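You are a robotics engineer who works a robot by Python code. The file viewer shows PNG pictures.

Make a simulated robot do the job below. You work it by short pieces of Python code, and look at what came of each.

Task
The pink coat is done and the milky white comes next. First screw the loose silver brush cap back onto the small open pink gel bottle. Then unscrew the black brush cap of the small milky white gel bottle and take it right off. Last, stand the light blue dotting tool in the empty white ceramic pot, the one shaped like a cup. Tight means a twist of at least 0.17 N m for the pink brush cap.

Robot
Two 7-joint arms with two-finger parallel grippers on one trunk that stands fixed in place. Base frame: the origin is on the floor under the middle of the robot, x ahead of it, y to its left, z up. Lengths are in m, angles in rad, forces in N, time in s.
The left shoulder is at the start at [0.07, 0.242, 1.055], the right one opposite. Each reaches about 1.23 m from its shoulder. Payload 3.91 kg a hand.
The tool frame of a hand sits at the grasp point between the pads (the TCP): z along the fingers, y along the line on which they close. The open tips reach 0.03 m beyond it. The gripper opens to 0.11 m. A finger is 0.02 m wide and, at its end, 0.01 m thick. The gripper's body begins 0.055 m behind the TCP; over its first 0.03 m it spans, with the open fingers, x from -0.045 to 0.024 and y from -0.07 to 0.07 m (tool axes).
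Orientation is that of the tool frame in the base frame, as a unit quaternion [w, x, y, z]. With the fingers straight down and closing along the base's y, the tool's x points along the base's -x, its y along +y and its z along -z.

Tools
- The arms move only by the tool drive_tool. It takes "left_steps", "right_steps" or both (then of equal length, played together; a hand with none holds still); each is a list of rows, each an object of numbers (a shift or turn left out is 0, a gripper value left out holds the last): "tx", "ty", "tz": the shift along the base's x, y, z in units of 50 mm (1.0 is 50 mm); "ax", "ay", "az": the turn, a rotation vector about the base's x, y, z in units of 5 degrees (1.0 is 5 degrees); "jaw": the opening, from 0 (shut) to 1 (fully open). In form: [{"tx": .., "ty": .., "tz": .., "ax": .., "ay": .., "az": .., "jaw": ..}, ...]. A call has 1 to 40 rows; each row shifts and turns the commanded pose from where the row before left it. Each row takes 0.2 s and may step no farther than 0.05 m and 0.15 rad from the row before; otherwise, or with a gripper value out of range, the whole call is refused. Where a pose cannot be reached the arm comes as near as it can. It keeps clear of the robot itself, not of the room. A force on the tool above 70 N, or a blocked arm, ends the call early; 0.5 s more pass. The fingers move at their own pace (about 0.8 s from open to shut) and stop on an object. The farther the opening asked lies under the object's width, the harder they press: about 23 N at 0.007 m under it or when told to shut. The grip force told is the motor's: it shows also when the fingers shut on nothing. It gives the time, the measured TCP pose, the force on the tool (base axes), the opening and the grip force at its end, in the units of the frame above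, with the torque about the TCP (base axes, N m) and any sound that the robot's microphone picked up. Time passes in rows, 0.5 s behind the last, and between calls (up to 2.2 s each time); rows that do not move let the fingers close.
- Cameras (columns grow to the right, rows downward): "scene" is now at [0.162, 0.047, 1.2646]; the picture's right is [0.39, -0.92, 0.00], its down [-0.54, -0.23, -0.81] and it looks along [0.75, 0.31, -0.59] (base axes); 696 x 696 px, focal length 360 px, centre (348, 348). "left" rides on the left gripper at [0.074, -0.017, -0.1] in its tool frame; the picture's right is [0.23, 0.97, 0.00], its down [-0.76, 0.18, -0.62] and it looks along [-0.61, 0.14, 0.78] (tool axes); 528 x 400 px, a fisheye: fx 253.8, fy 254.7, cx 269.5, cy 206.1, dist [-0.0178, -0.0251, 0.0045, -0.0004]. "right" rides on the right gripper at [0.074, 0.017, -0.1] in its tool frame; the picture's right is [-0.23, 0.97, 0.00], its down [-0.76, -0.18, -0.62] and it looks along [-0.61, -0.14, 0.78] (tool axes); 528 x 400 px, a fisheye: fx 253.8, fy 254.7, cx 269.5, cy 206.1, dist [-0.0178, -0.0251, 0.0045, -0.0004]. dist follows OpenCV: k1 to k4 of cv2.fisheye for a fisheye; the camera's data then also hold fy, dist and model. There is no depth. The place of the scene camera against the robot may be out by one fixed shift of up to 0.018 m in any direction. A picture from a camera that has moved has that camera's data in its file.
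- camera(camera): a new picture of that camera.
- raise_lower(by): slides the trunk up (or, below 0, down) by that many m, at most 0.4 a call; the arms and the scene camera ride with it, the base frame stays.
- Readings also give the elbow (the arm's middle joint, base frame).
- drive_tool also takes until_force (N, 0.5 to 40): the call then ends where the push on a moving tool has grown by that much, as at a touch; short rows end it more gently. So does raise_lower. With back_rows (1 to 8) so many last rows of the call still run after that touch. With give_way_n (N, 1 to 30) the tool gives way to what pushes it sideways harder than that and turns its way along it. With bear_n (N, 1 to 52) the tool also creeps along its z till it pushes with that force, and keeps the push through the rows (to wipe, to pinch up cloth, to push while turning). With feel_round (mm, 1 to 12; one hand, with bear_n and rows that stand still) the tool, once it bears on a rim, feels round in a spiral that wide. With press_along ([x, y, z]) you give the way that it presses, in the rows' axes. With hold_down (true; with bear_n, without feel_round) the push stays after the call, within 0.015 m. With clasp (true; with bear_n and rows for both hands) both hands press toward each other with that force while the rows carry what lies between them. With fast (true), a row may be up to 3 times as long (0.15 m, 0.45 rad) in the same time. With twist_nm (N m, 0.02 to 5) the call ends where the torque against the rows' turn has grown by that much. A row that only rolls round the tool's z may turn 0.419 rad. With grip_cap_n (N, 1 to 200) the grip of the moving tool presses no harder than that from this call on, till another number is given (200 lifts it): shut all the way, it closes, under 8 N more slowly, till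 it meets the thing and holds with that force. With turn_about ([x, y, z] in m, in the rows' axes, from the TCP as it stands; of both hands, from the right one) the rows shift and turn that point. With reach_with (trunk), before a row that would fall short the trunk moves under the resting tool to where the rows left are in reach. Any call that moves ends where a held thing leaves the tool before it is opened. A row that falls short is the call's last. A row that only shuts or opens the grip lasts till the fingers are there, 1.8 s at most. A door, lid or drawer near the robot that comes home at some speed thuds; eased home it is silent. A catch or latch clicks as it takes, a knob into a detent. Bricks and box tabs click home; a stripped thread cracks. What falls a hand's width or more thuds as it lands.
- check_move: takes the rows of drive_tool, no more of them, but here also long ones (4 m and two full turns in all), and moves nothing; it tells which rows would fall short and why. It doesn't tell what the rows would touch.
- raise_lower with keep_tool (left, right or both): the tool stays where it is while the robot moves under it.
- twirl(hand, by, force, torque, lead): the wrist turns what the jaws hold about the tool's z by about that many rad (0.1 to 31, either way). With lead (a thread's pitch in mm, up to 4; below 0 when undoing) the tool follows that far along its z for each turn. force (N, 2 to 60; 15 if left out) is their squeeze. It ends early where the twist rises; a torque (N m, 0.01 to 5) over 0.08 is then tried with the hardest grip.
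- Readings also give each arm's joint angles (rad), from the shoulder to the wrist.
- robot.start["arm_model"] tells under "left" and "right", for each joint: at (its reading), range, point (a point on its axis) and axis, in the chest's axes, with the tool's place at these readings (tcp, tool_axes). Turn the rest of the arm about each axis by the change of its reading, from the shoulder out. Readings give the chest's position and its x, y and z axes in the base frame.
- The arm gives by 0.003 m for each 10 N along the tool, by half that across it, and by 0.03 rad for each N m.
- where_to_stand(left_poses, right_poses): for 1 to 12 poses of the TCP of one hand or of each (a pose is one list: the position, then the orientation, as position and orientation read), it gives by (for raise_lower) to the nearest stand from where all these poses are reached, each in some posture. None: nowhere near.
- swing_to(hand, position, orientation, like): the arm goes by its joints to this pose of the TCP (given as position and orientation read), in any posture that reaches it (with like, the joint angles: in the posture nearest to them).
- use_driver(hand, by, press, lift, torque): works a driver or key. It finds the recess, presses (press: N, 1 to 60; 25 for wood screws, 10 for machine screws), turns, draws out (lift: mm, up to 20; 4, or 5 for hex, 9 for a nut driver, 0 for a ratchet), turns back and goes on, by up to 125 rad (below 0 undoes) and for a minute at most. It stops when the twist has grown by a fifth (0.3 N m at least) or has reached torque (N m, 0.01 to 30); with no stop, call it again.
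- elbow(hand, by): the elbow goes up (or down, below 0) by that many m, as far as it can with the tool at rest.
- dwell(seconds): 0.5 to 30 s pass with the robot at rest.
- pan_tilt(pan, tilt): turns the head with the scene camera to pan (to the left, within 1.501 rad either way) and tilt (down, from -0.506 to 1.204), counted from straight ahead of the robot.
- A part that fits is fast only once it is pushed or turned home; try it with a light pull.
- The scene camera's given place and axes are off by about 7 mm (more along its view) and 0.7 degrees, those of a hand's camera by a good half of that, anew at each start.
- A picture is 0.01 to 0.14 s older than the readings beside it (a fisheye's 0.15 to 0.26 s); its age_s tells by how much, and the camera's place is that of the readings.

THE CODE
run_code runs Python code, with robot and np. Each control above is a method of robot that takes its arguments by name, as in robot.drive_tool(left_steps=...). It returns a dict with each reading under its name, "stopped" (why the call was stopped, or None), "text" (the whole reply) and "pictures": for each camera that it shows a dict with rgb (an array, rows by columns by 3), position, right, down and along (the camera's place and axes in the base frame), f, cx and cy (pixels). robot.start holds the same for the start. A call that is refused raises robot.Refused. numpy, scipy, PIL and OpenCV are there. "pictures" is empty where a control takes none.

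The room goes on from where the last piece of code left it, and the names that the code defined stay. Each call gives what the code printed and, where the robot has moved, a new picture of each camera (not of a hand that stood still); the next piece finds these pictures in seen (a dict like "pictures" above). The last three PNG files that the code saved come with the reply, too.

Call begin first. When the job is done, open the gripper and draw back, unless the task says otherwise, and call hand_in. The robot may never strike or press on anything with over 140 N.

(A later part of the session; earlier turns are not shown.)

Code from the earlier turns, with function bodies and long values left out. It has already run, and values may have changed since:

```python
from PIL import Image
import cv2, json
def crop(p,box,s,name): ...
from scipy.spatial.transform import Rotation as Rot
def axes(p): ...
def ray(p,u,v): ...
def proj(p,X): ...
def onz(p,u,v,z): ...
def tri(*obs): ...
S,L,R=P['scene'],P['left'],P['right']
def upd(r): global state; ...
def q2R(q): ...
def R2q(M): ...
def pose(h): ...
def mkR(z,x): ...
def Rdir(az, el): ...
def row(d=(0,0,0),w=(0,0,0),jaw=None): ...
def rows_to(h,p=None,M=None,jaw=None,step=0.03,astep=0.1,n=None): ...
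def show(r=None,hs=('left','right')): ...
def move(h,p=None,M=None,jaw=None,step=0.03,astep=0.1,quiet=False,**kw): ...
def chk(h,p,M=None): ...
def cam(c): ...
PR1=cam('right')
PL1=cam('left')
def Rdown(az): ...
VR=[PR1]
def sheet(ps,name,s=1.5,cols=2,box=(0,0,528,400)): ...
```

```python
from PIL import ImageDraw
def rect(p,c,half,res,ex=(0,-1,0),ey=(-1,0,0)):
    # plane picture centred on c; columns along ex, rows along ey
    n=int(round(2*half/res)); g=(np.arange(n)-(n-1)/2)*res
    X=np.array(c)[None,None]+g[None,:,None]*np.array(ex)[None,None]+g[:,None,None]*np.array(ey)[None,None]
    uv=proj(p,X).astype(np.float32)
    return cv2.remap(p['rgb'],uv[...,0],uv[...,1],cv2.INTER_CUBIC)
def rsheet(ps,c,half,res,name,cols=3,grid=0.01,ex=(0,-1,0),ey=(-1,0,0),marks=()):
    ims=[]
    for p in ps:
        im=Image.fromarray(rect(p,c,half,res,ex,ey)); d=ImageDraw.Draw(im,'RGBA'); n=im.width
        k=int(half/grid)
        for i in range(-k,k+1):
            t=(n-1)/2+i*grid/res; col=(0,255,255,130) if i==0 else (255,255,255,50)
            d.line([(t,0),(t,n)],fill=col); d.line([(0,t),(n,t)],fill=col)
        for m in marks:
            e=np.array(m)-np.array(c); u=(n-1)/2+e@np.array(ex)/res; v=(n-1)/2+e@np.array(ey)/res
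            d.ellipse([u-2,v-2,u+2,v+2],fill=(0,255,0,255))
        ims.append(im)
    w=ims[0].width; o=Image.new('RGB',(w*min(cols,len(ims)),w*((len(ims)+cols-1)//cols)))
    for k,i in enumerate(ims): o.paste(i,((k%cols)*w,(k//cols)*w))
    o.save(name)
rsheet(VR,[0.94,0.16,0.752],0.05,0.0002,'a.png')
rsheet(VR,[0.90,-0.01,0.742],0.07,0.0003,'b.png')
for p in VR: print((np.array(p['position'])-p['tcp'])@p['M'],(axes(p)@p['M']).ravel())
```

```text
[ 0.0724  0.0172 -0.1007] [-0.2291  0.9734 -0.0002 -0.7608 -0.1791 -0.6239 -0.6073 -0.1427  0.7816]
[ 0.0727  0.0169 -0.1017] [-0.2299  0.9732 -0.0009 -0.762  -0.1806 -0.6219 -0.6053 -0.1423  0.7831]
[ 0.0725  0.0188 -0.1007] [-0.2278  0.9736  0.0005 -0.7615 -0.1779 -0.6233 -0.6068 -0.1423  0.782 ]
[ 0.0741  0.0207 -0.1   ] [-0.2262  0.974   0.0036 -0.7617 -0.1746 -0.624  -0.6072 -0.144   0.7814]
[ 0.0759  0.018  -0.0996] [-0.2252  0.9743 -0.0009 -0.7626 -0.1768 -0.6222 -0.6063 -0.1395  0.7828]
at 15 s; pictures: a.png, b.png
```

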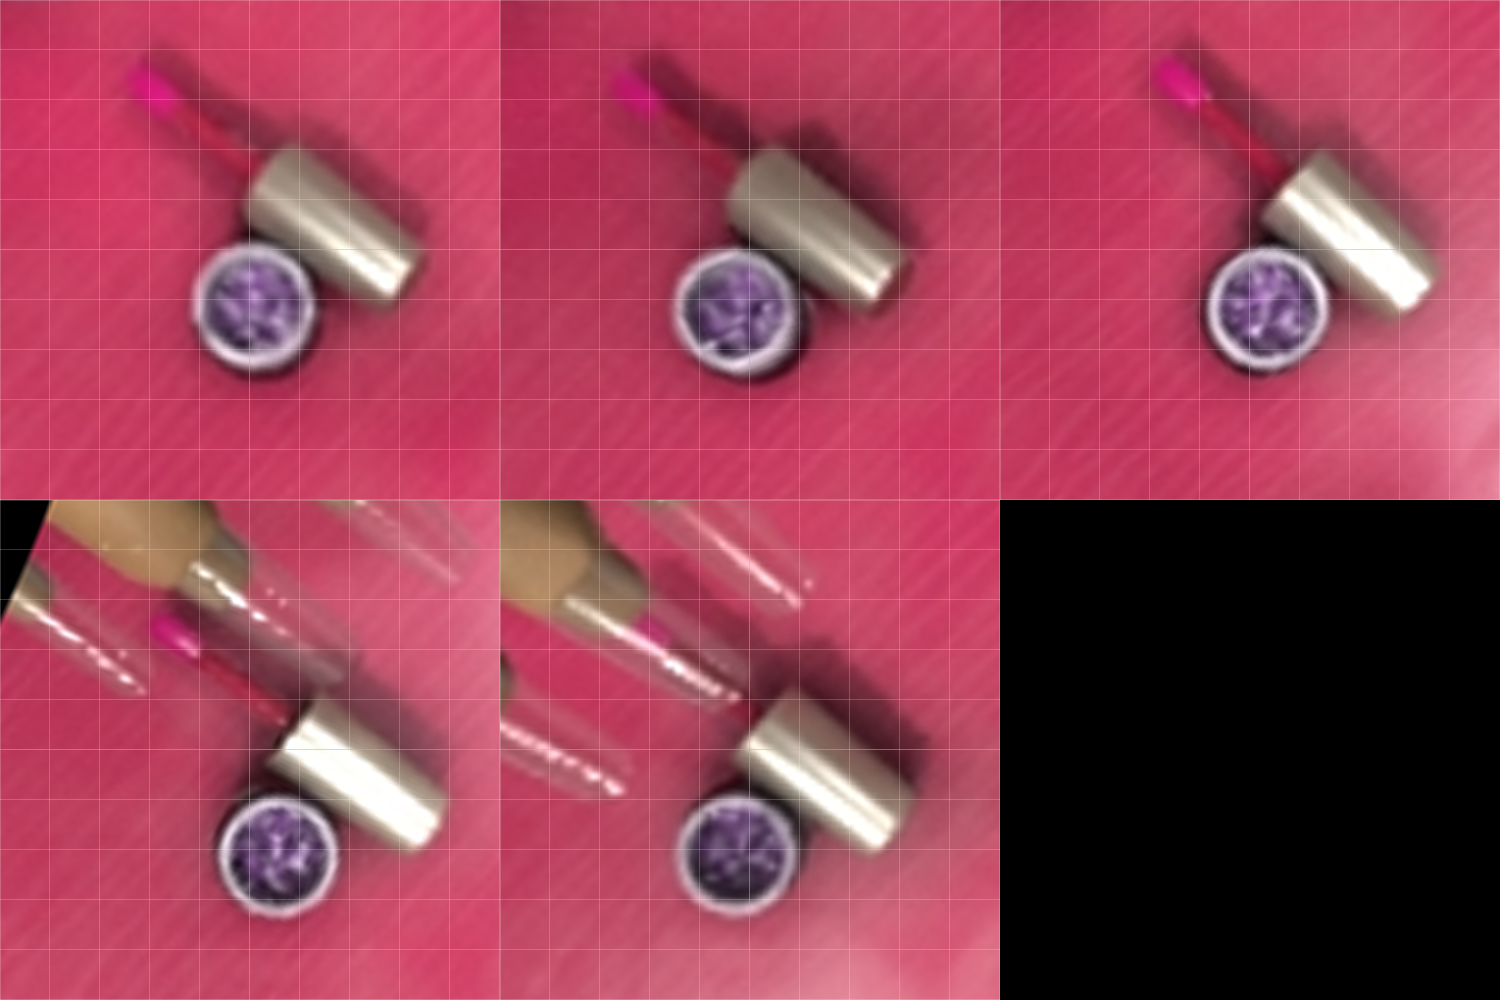

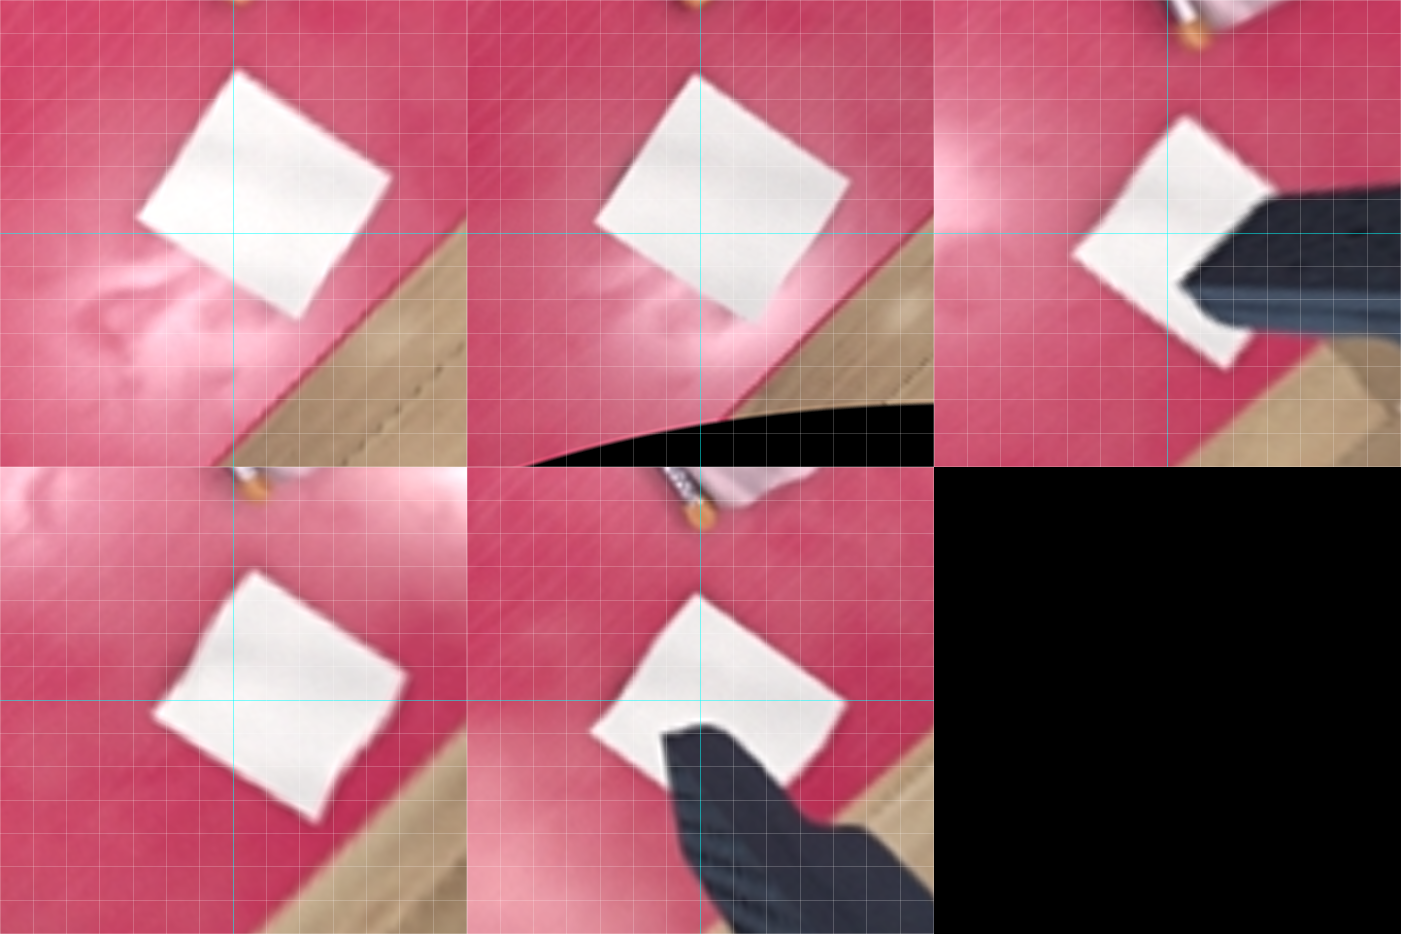

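```python
from scipy.optimize import least_squares
def r2uv(p,c,half,res,u,v,ex=(0,-1,0),ey=(-1,0,0)):
    n=int(round(2*half/res)); X=np.array(c)+(u-(n-1)/2)*res*np.array(ex)+(v-(n-1)/2)*res*np.array(ey); return proj(p,X)
obsR=[]
for i,uv in enumerate([(254.5,305),(236.5,310),(267.5,308),(278,356),(237,355)]): obsR.append(('jar',VR[i],r2uv(VR[i],[0.94,0.16,0.752],.05,.0002,*uv)))
for nm,d in dict(pt={0:(238,68),1:(229,72),2:(252,114),3:(254,102),4:(229,126)},pl={0:(136,217),1:(127,222),2:(138,254),3:(152,248),4:(123,264)},pr={0:(393,177),1:(385,181),3:(408,208),4:(381,236)},pb={0:(298,321),1:(288,324),2:(294,370),3:(317,356)}).items():
    for i,uv in d.items(): obsR.append((nm,VR[i],r2uv(VR[i],[0.90,-0.01,0.742],.07,.0003,*uv)))
def corr(p,x):
    A=axes(p); U,_,Vt=np.linalg.svd(A); A=U@Vt
    q=dict(p); q['position']=np.array(p['position'])+A.T@x[:3]
    B=Rot.from_rotvec(x[3:6]).as_matrix()@A; q['right'],q['down'],q['along']=B; return q
def bundle(obs,f=corr,verbose=True,sig=(0.004,0.006),extra=None):
    names=sorted({o[0] for o in obs})
    X0=[tri(*[(o[1],*o[2]) for o in obs if o[0]==n])[0] for n in names]
    def res(x):
        out=[]
        for n,p,uv in obs:
            k=names.index(n); out+=list(proj(f(p,x[:6]),x[6+3*k:9+3*k])-uv)
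        out+=list(x[:3]/sig[0]*0.4)+list(x[3:6]/sig[1]*0.4)
        return np.array(out)
    s=least_squares(res,np.r_[np.zeros(6),np.ravel(X0)],x_scale=0.001)
    pts={n:s.x[6+3*k:9+3*k] for k,n in enumerate(names)}
    if verbose:
        print('corr',s.x[:6],'rms',np.sqrt(np.mean(s.fun[:-6]**2)))
        for n in names: print(n,pts[n],np.round([s.fun[2*i:2*i+2] for i,o in enumerate(obs) if o[0]==n],1).tolist())
    return s.x[:6],pts
xr,pts=bundle(obsR)
CAMT={'right':(np.array([0.074,0.017,-0.1]),np.mean([axes(p)@p['M'] for p in VR],0))}
def corr2(p,x):
    q=dict(p); t,A=CAMT['right']; q['position']=p['tcp']+p['M']@t; q['right'],q['down'],q['along']=A@p['M'].T; return corr(q,x)
bundle(obsR,corr2)
```

```text
corr [ 0.0008 -0.0123 -0.0016  0.0115 -0.0153  0.0359] rms 1.7317350171993948
jar [0.9214 0.1619 0.7419] [[-0.2, 0.6], [-1.0, 1.5], [-3.0, -0.9], [0.8, -2.1], [0.1, 0.7]]
pb [ 0.8689 -0.0311  0.7344] [[-1.1, -2.0], [0.7, -1.4], [4.4, 4.4], [-2.0, -1.2]]
pl [0.8995 0.0184 0.7322] [[-1.1, -1.7], [0.6, -0.3], [2.9, 2.9], [-1.9, -0.9], [0.4, -0.0]]
pr [ 0.9151 -0.0562  0.7382] [[-0.4, -0.4], [0.6, 1.1], [-1.7, 0.5], [0.9, -0.9]]
pt [ 0.9446 -0.0097  0.7367] [[-1.4, -1.6], [0.6, -0.7], [4.4, 2.1], [-2.2, 0.8], [0.1, -0.3]]
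corr [ 0.0032 -0.013  -0.0036  0.0177 -0.0098  0.0373] rms 1.7388252494808893
jar [0.9196 0.1623 0.7432] [[-0.3, 0.7], [-0.4, 1.6], [-3.3, -0.8], [0.7, -2.1], [0.2, 0.2]]
pb [ 0.8671 -0.0293  0.7382] [[-1.0, -1.8], [0.8, -1.6], [4.4, 4.5], [-2.0, -1.2]]
pl [0.8976 0.0193 0.7351] [[-1.2, -1.6], [0.7, -0.4], [2.8, 3.0], [-1.9, -0.9], [0.3, -0.2]]
pr [ 0.913  -0.0546  0.7416] [[-0.3, -0.3], [0.5, 0.9], [-1.7, 0.4], [0.9, -0.9]]
pt [ 0.9424 -0.0087  0.7397] [[-1.4, -1.5], [0.6, -0.7], [4.4, 2.2], [-2.2, 0.8], [-0.0, -0.4]]
at 15 s; pictures: none, as the robot has not moved
```

```python
def cam(c,wait=1.0):
    if wait: upd(robot.dwell(seconds=wait))
    r=robot.camera(camera=c); upd(r); p=r['pictures'][c]
    if c in('left','right'): p['tcp'],p['M']=pose(c)
    return p
VR=[cam('right')]
for p,M in [([0.93,0.10,0.90],Rdown(80)),([0.93,0.10,0.90],Rdown(135)),([0.93,0.10,0.90],Rdown(205)),([0.91,0.08,0.88],Rdown(180)),([0.90,0.09,0.88],Rot.from_rotvec([0.25,-0.25,0]).as_matrix()@Rdown(180)),([0.92,0.10,0.88],Rot.from_rotvec([-0.2,0.2,0]).as_matrix()@Rdown(160))]:
    t=chk('right',p,M)
    if t!='every row is in reach': print(t); continue
    move('right',p,M,astep=0.13,quiet=True); VR.append(cam('right'))
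for p in VR: print(p['tcp'],(np.array(p['position'])-p['tcp'])@p['M'],(axes(p)@p['M']).ravel())
rsheet(VR,[0.94,0.16,0.752],0.04,0.0002,'a.png',cols=4)
rsheet(VR,[0.91,-0.015,0.742],0.06,0.0003,'b.png',cols=4)
```

```text
[0.9306 0.0999 0.9001] [ 0.0759  0.0182 -0.0996] [-0.2247  0.9744  0.001  -0.7628 -0.1752 -0.6223 -0.6063 -0.1407  0.7827]
[0.9303 0.0993 0.8989] [ 0.0741  0.0183 -0.1006] [-0.2274  0.9737  0.0003 -0.7611 -0.1776 -0.6238 -0.6075 -0.142   0.7815]
[0.9286 0.1014 0.9023] [ 0.071   0.0181 -0.0986] [-0.2275  0.9737 -0.002  -0.7614 -0.1792 -0.623  -0.607  -0.1403  0.7822]
[0.93   0.0994 0.898 ] [ 0.0712  0.0161 -0.0998] [-0.2271  0.9738 -0.     -0.7611 -0.1775 -0.6239 -0.6077 -0.1417  0.7815]
[0.9133 0.0799 0.8796] [ 0.0732  0.0175 -0.1006] [-0.2266  0.974   0.0003 -0.7622 -0.1771 -0.6225 -0.6063 -0.1412  0.7825]
[0.8984 0.0907 0.8815] [ 0.0728  0.0167 -0.0994] [-0.2275  0.9738  0.0028 -0.7611 -0.176  -0.6243 -0.6075 -0.1442  0.7812]
[0.9209 0.1017 0.8798] [ 0.0727  0.0179 -0.1003] [-0.228   0.9736 -0.0018 -0.7627 -0.1798 -0.6213 -0.6052 -0.1403  0.7836]
at 33 s; pictures: scene, right, a.png, b.png
```

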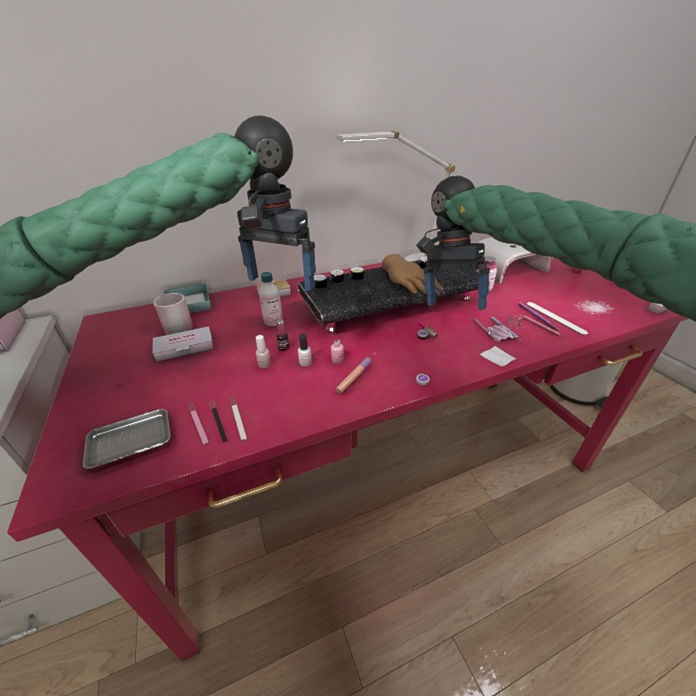

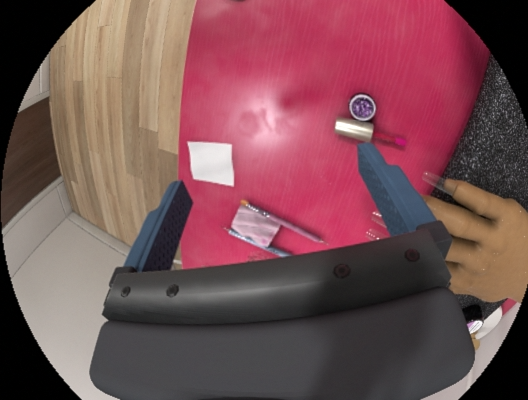

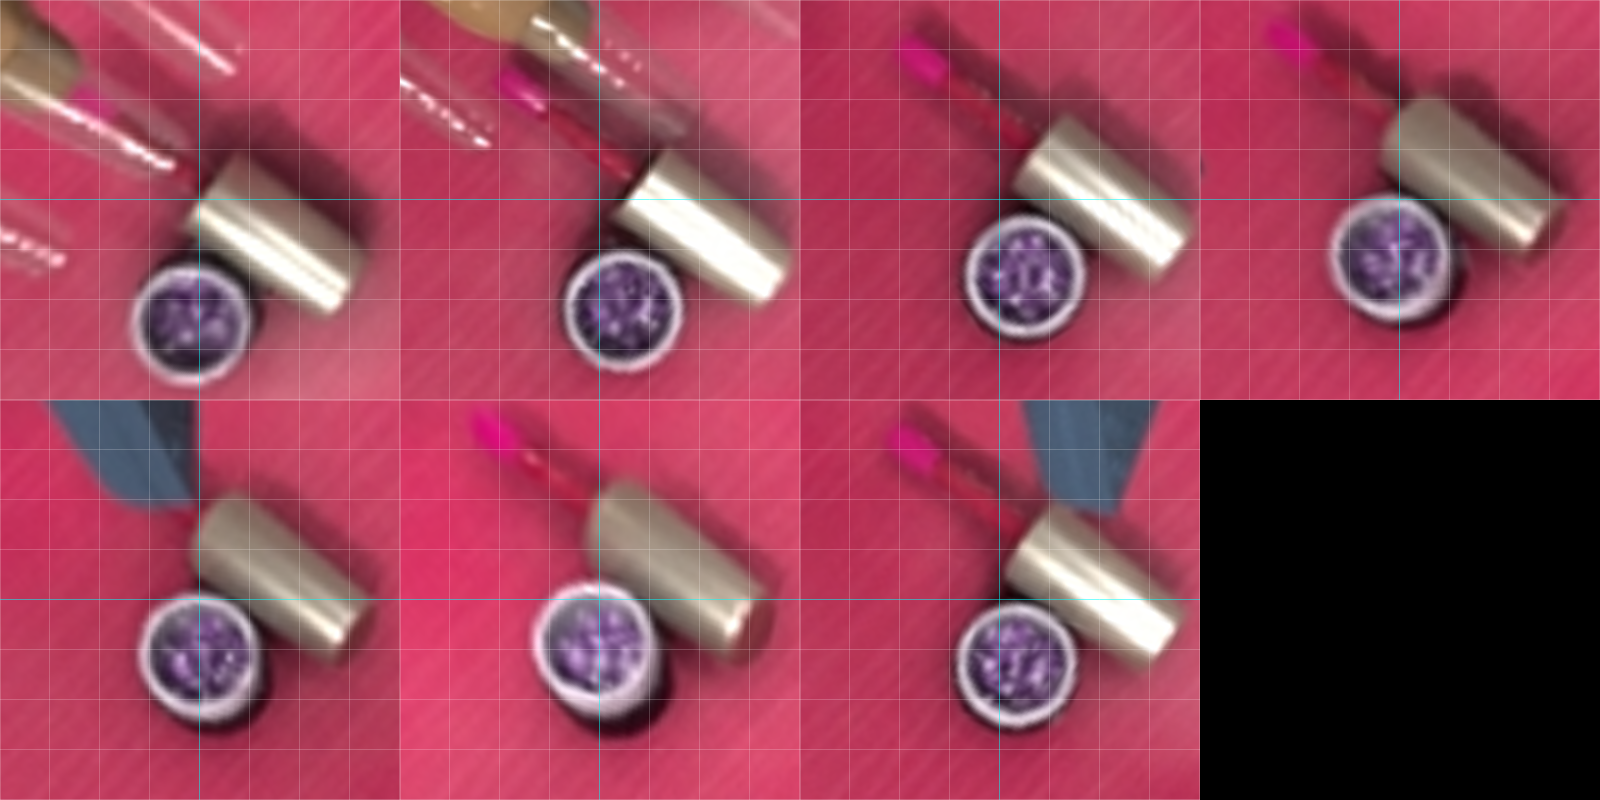

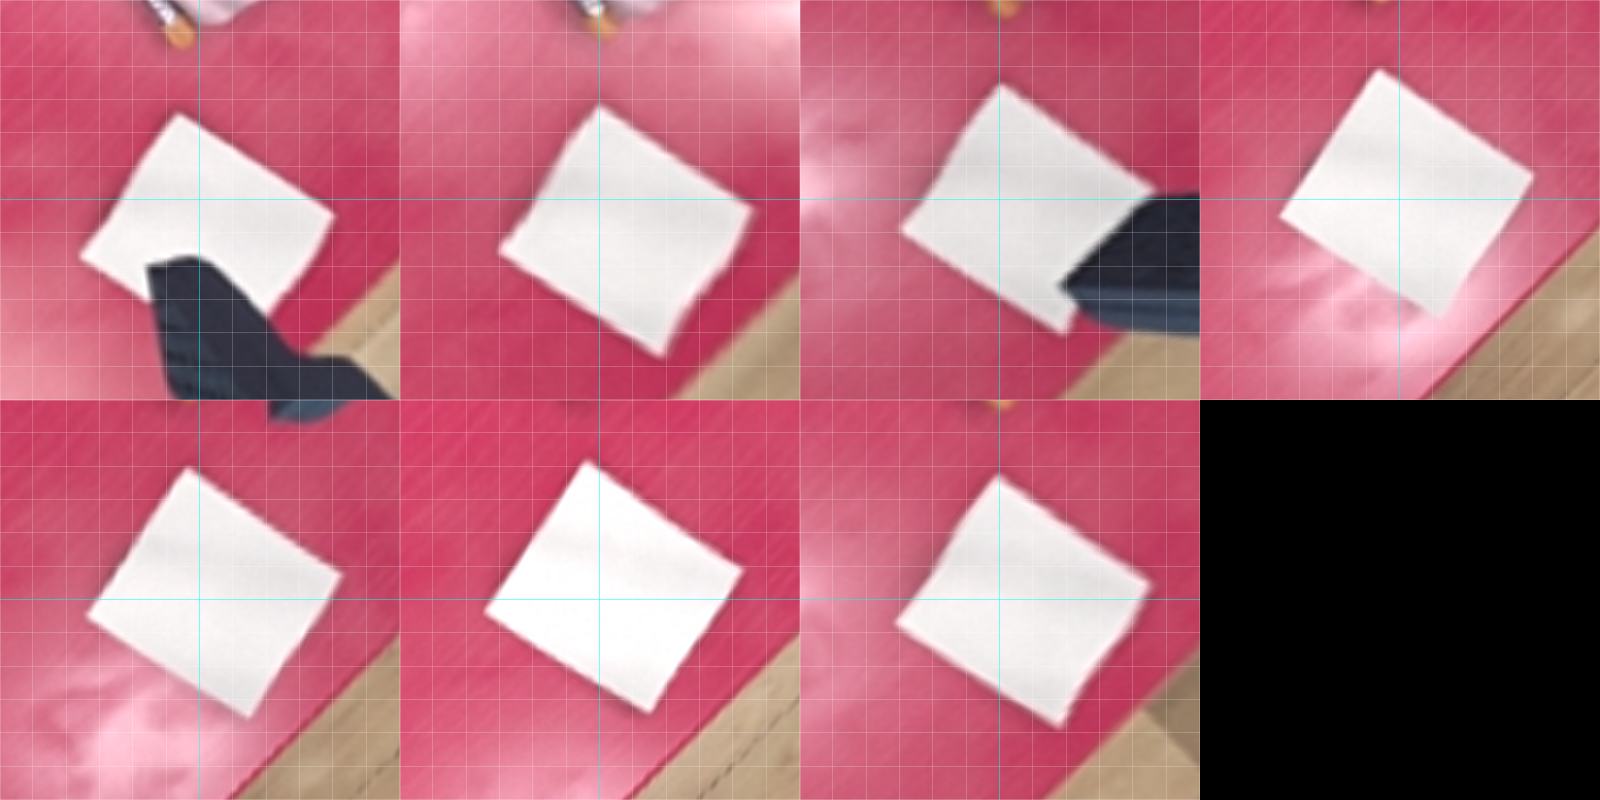

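```python
def addobs(obs,nm,ps,c,half,res,uvs,cols=4,**kw):
    n=int(round(2*half/res))
    for u,v in uvs:
        i=int(u//n)+cols*int(v//n); obs.append((nm,ps[i],r2uv(ps[i],c,half,res,u%n,v%n,**kw)))
obsR=[]
addobs(obsR,'jar',VR,[0.94,0.16,0.752],.04,.0002,[(191,325),(623.5,311),(1025,275),(1390.5,256),(199,653),(594,641),(1016.5,664)])
a=(VR,[0.91,-0.015,0.742],.06,.0003)
addobs(obsR,'pt',*a,[(178,112),(599,103),(1001,82),(1379,67),(187,465),(586,458),(997,473)])
addobs(obsR,'pl',*a,[(78,257),(498,250),(899,229),(1278,216),(85,615),(483,610),(894,623)])
addobs(obsR,'pr',*a,[(336,215),(755,208),(1535,176),(344,574),(745,570),(1153,583)])
addobs(obsR,'pb',*a,[(662,358),(1063,336),(1440,319),(249,719),(650,714),(1059,729)])
xr,pts=bundle(obsR)
bundle(obsR,corr2)
```

```text
corr [ 0.0012 -0.0035 -0.0023  0.001   0.003  -0.0027] rms 0.2808350621557145
jar [0.9223 0.159  0.761 ] [[-0.6, 0.2], [0.5, -0.2], [-0.0, -0.1], [0.3, 0.0], [-0.0, -0.0], [-0.2, 0.0], [-0.5, 0.0]]
pb [ 0.8684 -0.0226  0.7516] [[0.4, -0.0], [0.3, 0.1], [0.2, -0.7], [0.1, -0.3], [0.2, 0.2], [-0.2, 0.4]]
pl [0.8992 0.0235 0.7492] [[-0.6, 0.3], [0.4, -0.3], [0.2, -0.1], [0.2, -0.2], [0.0, -0.2], [-0.6, 0.4], [-0.2, 0.3]]
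pr [ 0.9109 -0.0523  0.7484] [[-0.4, 0.2], [0.4, -0.1], [-0.2, -0.1], [-0.1, -0.3], [-0.1, 0.2], [0.2, 0.2]]
pt [ 0.942  -0.0055  0.7507] [[-0.3, 0.2], [0.5, 0.1], [0.4, 0.1], [0.2, -0.2], [0.1, -0.2], [-0.3, 0.2], [-0.3, -0.0]]
corr [-0.001  -0.0037  0.0021  0.0048 -0.0133  0.0155] rms 0.48441595178036023
jar [0.9192 0.1566 0.7662] [[0.3, -0.6], [-0.4, 0.1], [0.2, 0.9], [0.3, 0.5], [1.2, -0.5], [-0.6, -0.1], [-0.5, -0.3]]
pb [ 0.8715 -0.0197  0.7572] [[-0.2, 0.2], [1.3, 0.0], [0.2, -0.1], [0.0, -0.8], [-0.3, 0.4], [-0.5, 0.1]]
pl [0.8999 0.0258 0.7557] [[-0.1, -0.3], [-0.5, 0.2], [0.8, 0.0], [0.5, 0.4], [0.5, -0.6], [-1.0, 0.5], [-0.6, -0.0]]
pr [ 0.9129 -0.0466  0.7551] [[-0.1, -0.5], [-0.5, 0.2], [0.1, 0.5], [0.1, -0.5], [-0.2, 0.3], [-0.3, -0.0]]
pt [ 0.9417 -0.0011  0.7572] [[0.2, -0.4], [-0.4, 0.6], [0.8, -0.0], [0.5, 0.4], [0.5, -0.4], [-0.5, 0.1], [-0.8, -0.2]]
at 33 s; pictures: none, as the robot has not moved
```

```python
VRc=[corr(p,xr) for p in VR]
rsheet([VRc[i] for i in (1,2,3,5)],[0.94,0.16,0.756],0.05,0.000125,'a.png',cols=2)
rsheet([VRc[i] for i in (0,2,3,6)],[1.01,0.0,0.757],0.10,0.00025,'b.png',cols=2)
```

```text
at 33 s; pictures: a.png, b.png
```

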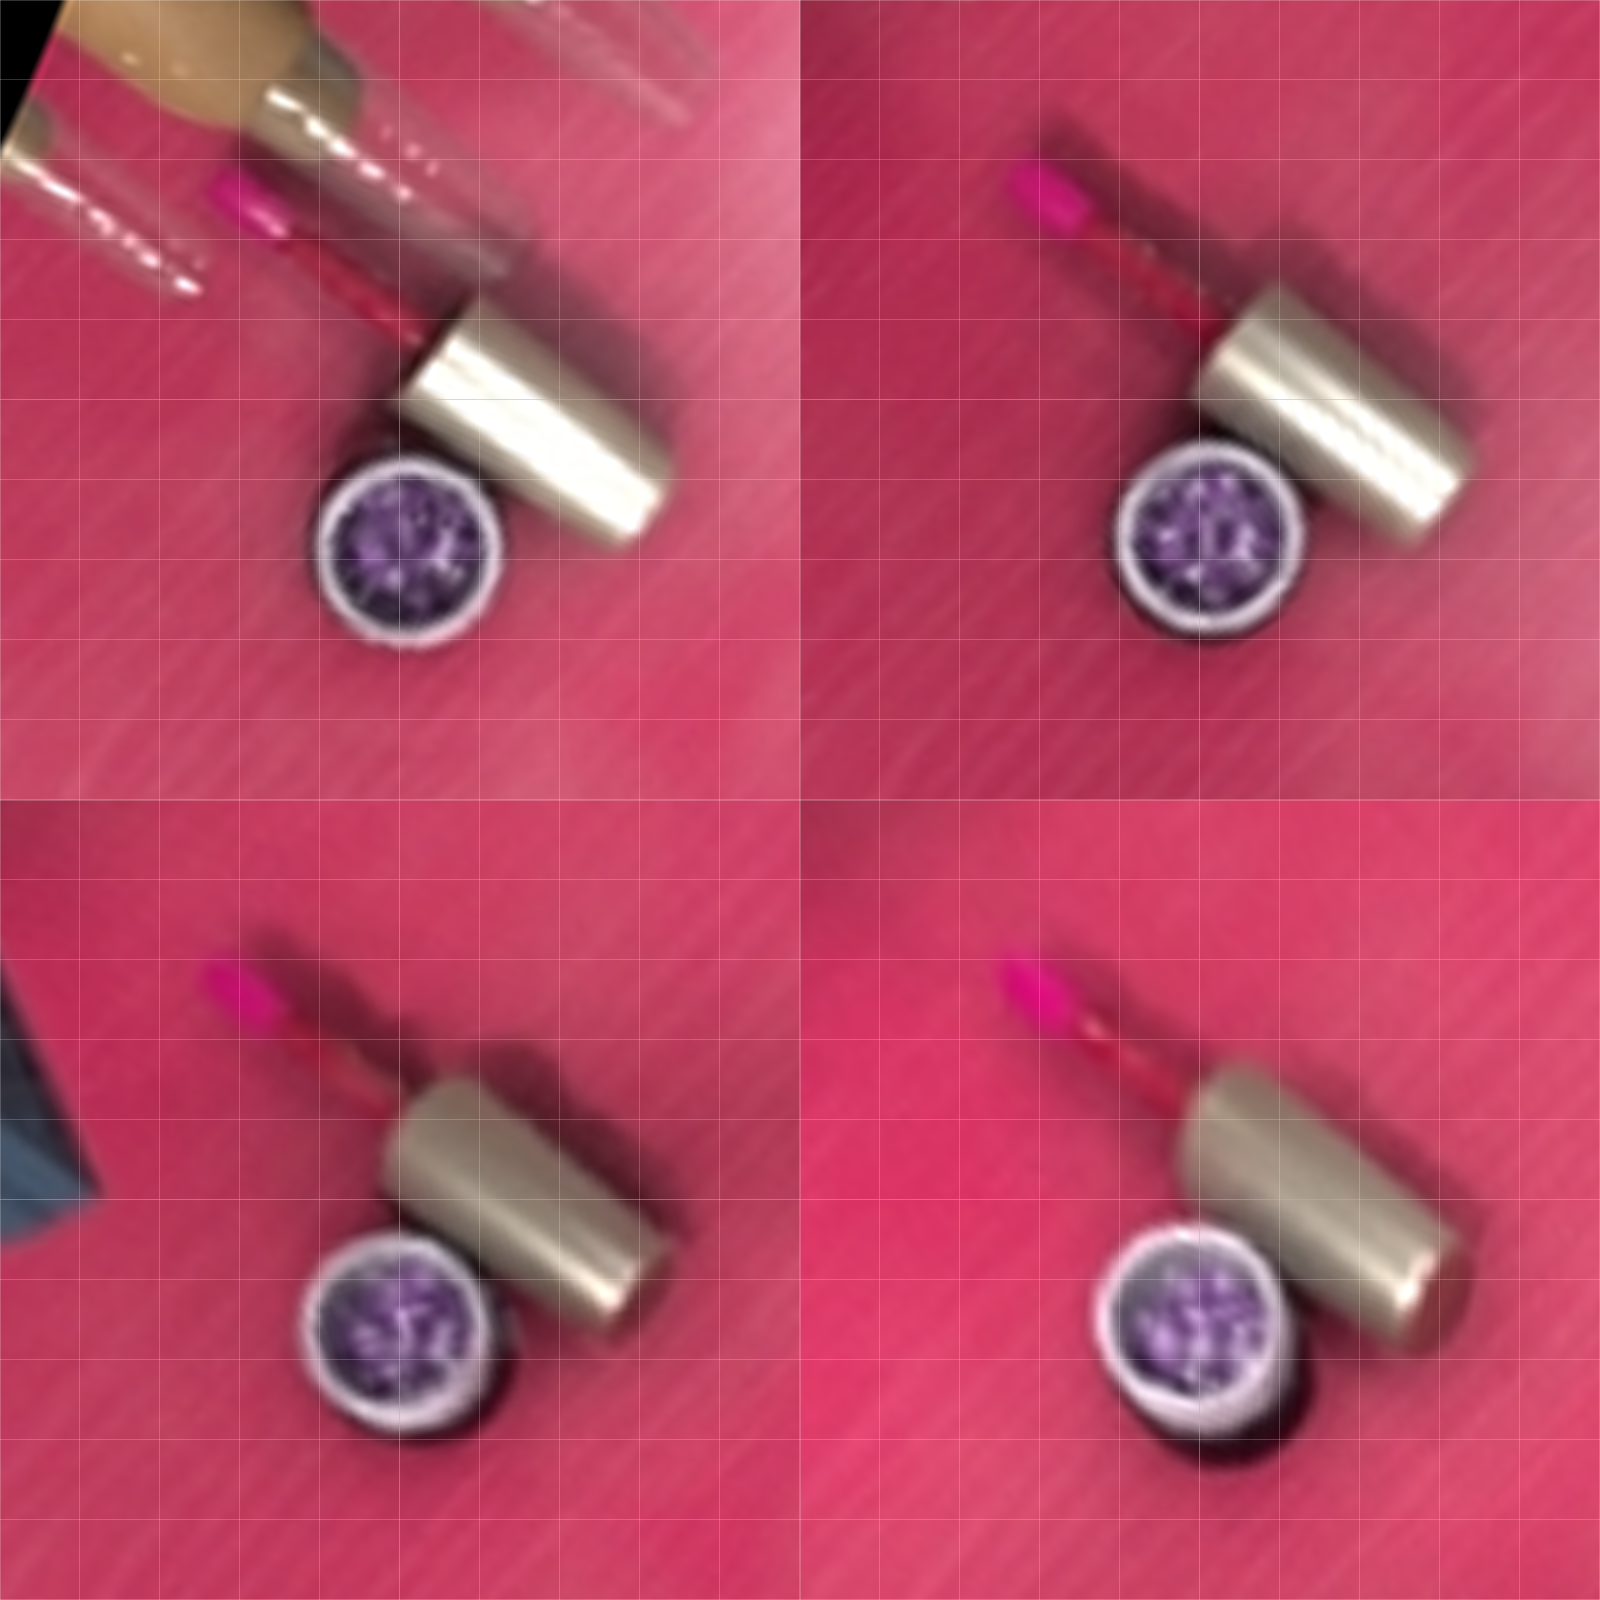

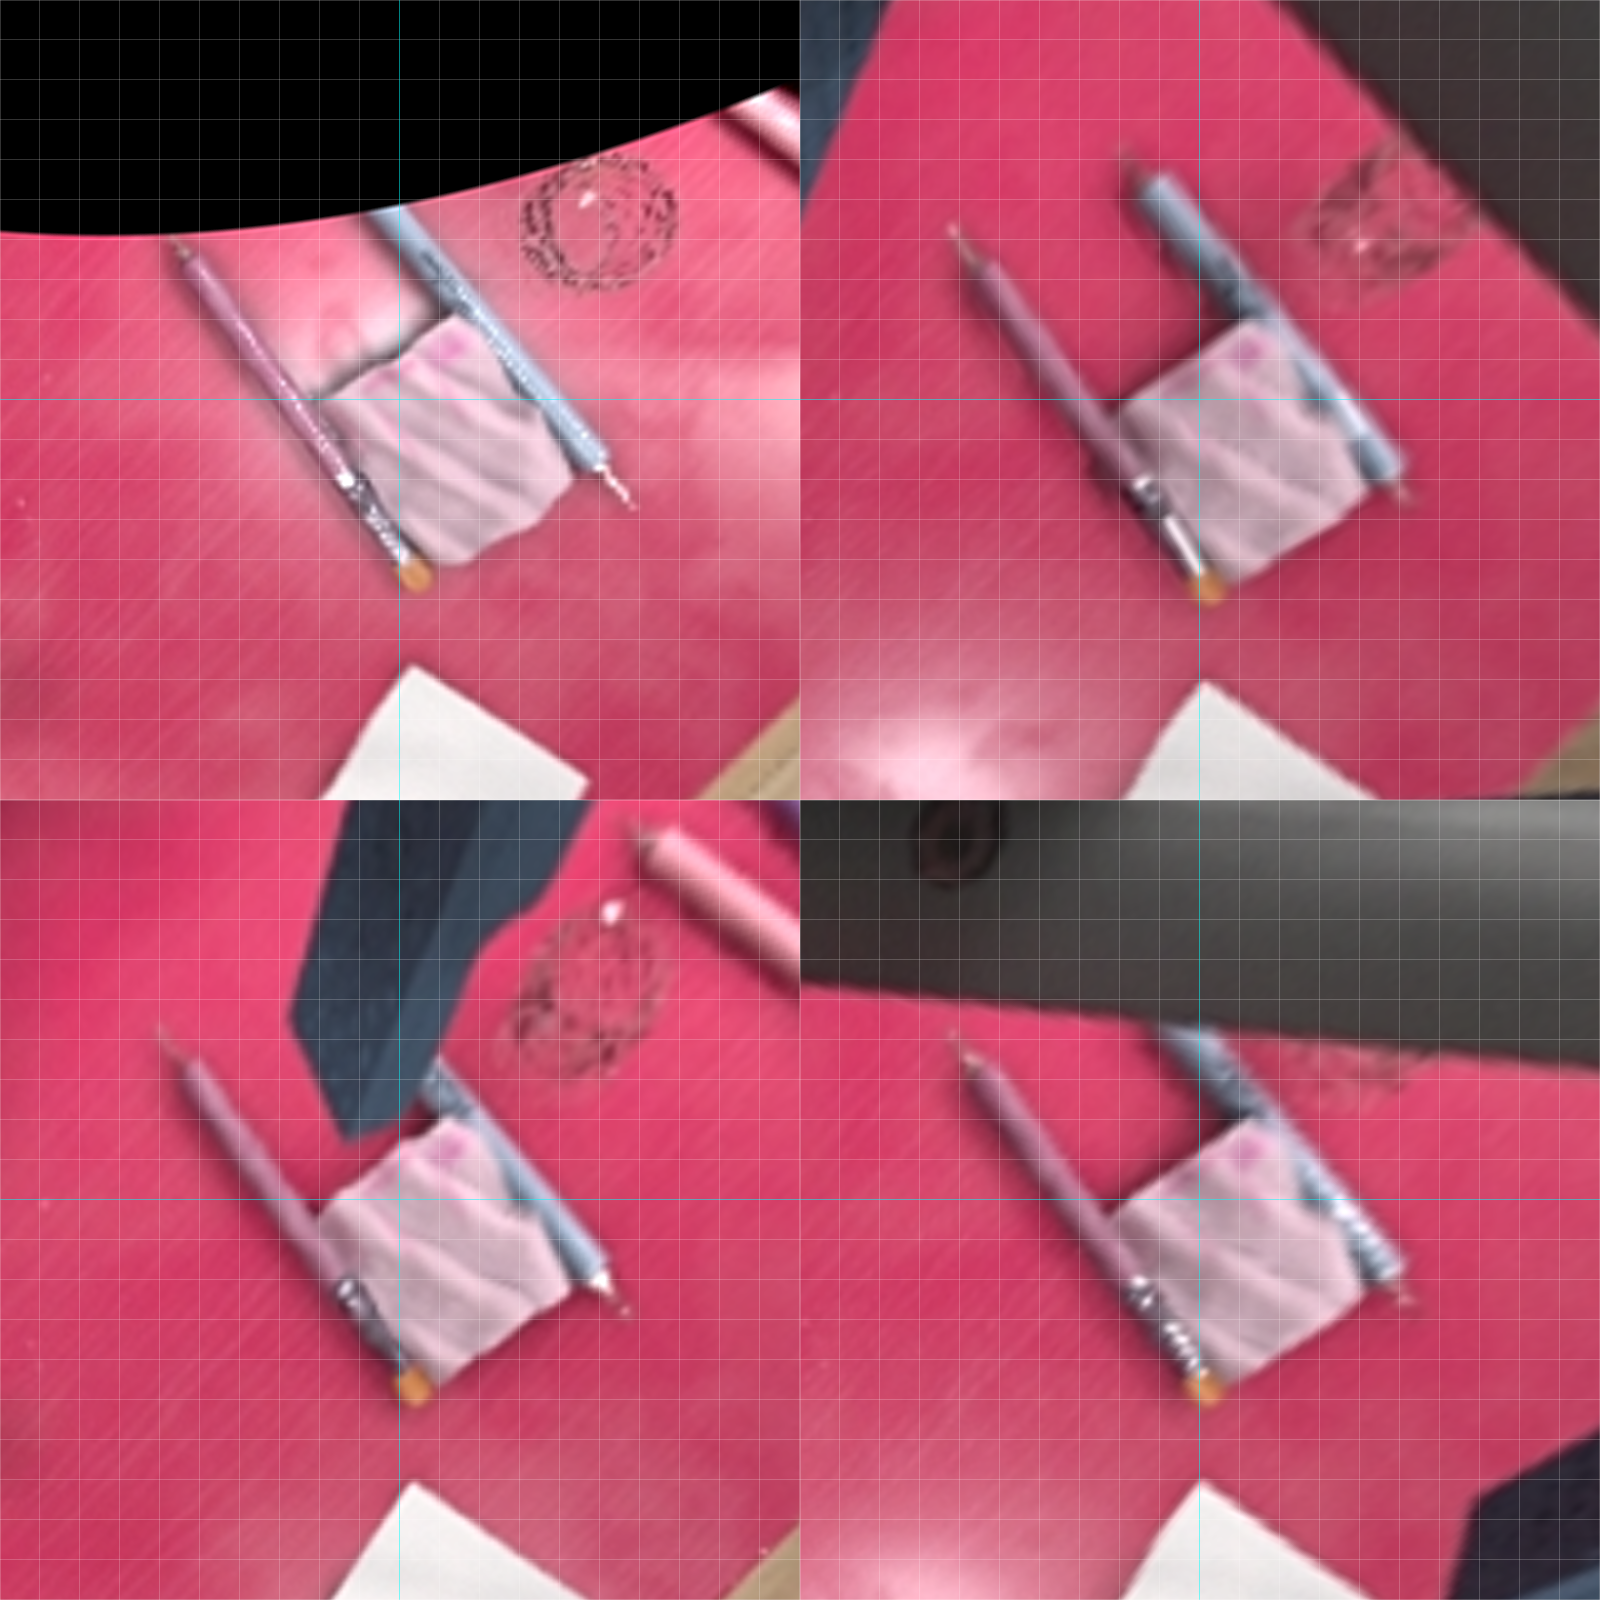

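```python
move('right',[0.90,0.02,0.95],Rdown(180),quiet=True)
VL=[]
for p,M in [([0.72,0.36,0.94],Rdown(180)),([0.73,0.35,0.94],Rdown(235)),([0.73,0.35,0.94],Rdown(290)),([0.73,0.35,0.94],Rdown(135)),([0.70,0.33,0.93],Rot.from_rotvec([0.25,-0.25,0]).as_matrix()@Rdown(170))]:
    t=chk('left',p,M)
    if t!='every row is in reach': print(t); continue
    move('left',p,M,astep=0.13,quiet=True); VL.append(cam('left'))
for p in VL: print(p['tcp'],(np.array(p['position'])-p['tcp'])@p['M'],(axes(p)@p['M']).ravel())
rsheet(VL,[0.75,0.35,0.80],0.10,0.0004,'a.png',cols=3)
show()
```

```text
[0.7186 0.361  0.9424] [ 0.0747 -0.017  -0.0995] [ 0.2273  0.9739 -0.001  -0.7614  0.177  -0.6237 -0.6073  0.1425  0.7816]
[0.73   0.3486 0.9389] [ 0.0727 -0.0155 -0.0998] [ 0.227   0.9739  0.002  -0.7605  0.1785 -0.6244 -0.6085  0.1402  0.7811]
[0.73   0.3514 0.942 ] [ 0.0721 -0.0174 -0.0993] [ 0.2252  0.9743  0.0003 -0.7623  0.1764 -0.6227 -0.6067  0.14    0.7824]
[0.73   0.3486 0.9372] [ 0.0749 -0.0171 -0.1008] [ 0.228   0.9737 -0.0009 -0.7613  0.1776 -0.6236 -0.607   0.143   0.7818]
[0.7002 0.3305 0.9316] [ 0.074  -0.0166 -0.0995] [ 0.227   0.974  -0.0009 -0.7603  0.1766 -0.6252 -0.6087  0.1426  0.7805]
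t 51.5 stopped: None
  left [0.7002 0.3305 0.9316] z [ 0.2443  0.2417 -0.9391] x [-0.96    0.1968 -0.1991] F [0.2, -0.9, -0.6] T [0.01, 0.0, -0.03] open 0.1102 g 0.1 
     q [1.337, 1.03, -1.173, 2.117, 1.201, -1.876, 0.792] elb [0.3706, 0.6888, 1.0028]
  right [0.8986 0.0185 0.9502] z [-0.004  0.004 -1.   ] x [-1.    -0.     0.004] F [-0.4, -0.1, 0.7] T [0.0, -0.01, 0.02] open 0.1098 g 0.0 
     q [1.642, 0.337, -1.511, 1.34, -1.527, 1.656, -2.135] elb [0.5928, -0.387, 1.0983]
at 51 s; pictures: scene, right, left, a.png
```

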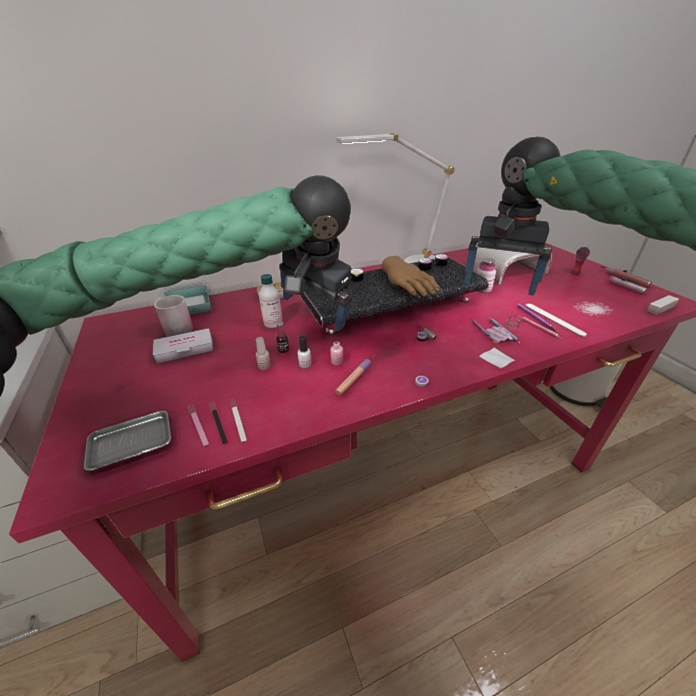

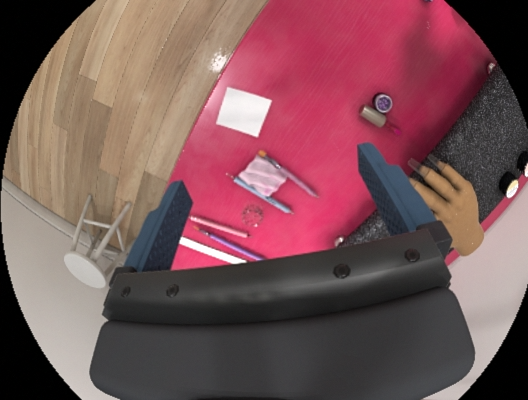

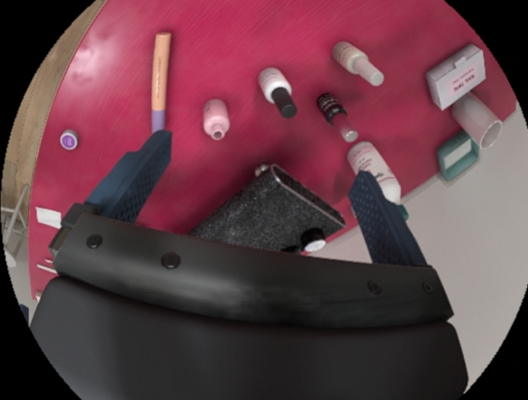

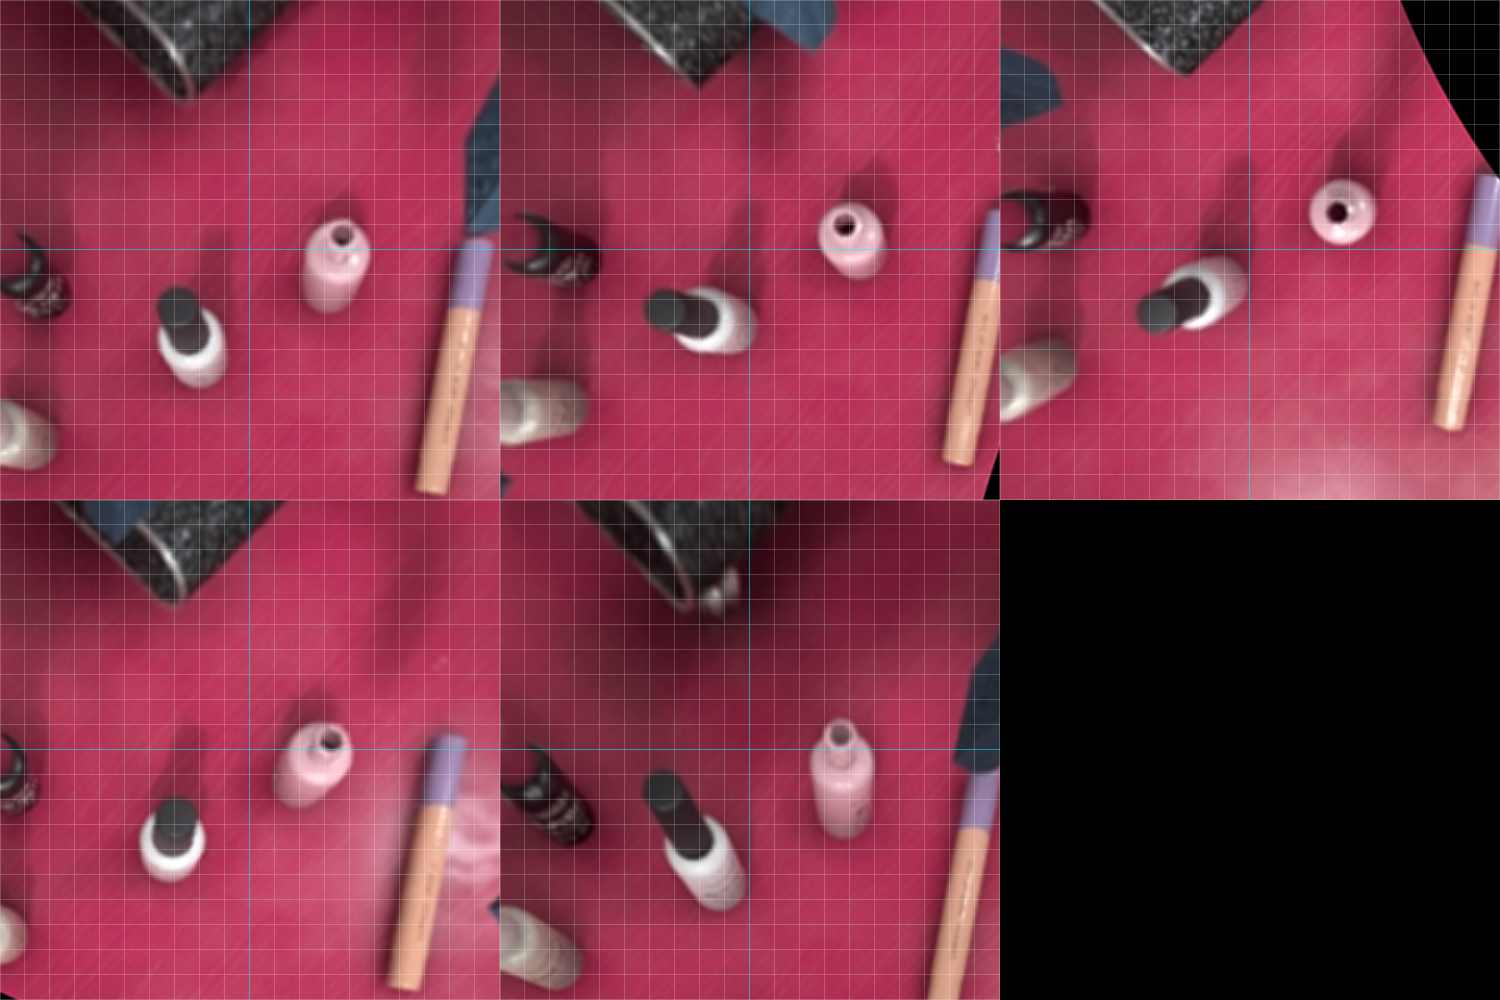

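```python
obsL=[]
a=(VL,[0.75,0.35,0.80],.10,.0004)
addobs(obsL,'hole',*a,[(342.5,235),(844.5,224),(1338,212),(331,740),(840.5,735)],cols=3)
addobs(obsL,'blk',*a,[(177,305),(663,309),(1157,314),(177,817),(663,790)],cols=3)
addobs(obsL,'pen',*a,[(466,309),(1484,245),(439,804),(977,828)],cols=3)
xl,pl=bundle(obsL)
VLc=[corr(p,xl) for p in VL]
cream=onz(VLc[4],377,79,0.825); silv=onz(VLc[4],352,135,0.825); print(cream,silv)
def multi(ps,cs,half,res,name,**kw):
    ims=[]
    for c in cs:
        rsheet(ps,c,half,res,'tmp.jpg',cols=len(ps),grid=0.005,**kw); ims.append(np.array(Image.open('tmp.jpg')))
    Image.fromarray(np.vstack(ims)).save(name)
cs=[pl['hole'],pl['blk'],cream,silv,pl['pen']]
multi(VLc,cs,0.015,0.0001,'a.png')
```

```text
corr [ 0.0046  0.0009  0.0063  0.008   0.0104 -0.007 ] rms 0.4648439052081559
blk [0.7238 0.3792 0.8245] [[0.0, 0.1], [-0.5, -0.0], [0.4, 0.1], [-0.1, 0.6], [0.7, -0.6]]
hole [0.7585 0.3175 0.8027] [[0.1, 0.3], [-0.6, -0.1], [0.3, 0.3], [-0.2, 0.5], [0.5, -0.7]]
pen [0.7424 0.2562 0.765 ] [[-0.5, 0.5], [-0.3, -0.1], [-0.8, 0.4], [0.9, -0.8]]
[0.687  0.4595 0.825 ] [0.755  0.4523 0.825 ]
at 51 s; pictures: a.png
```

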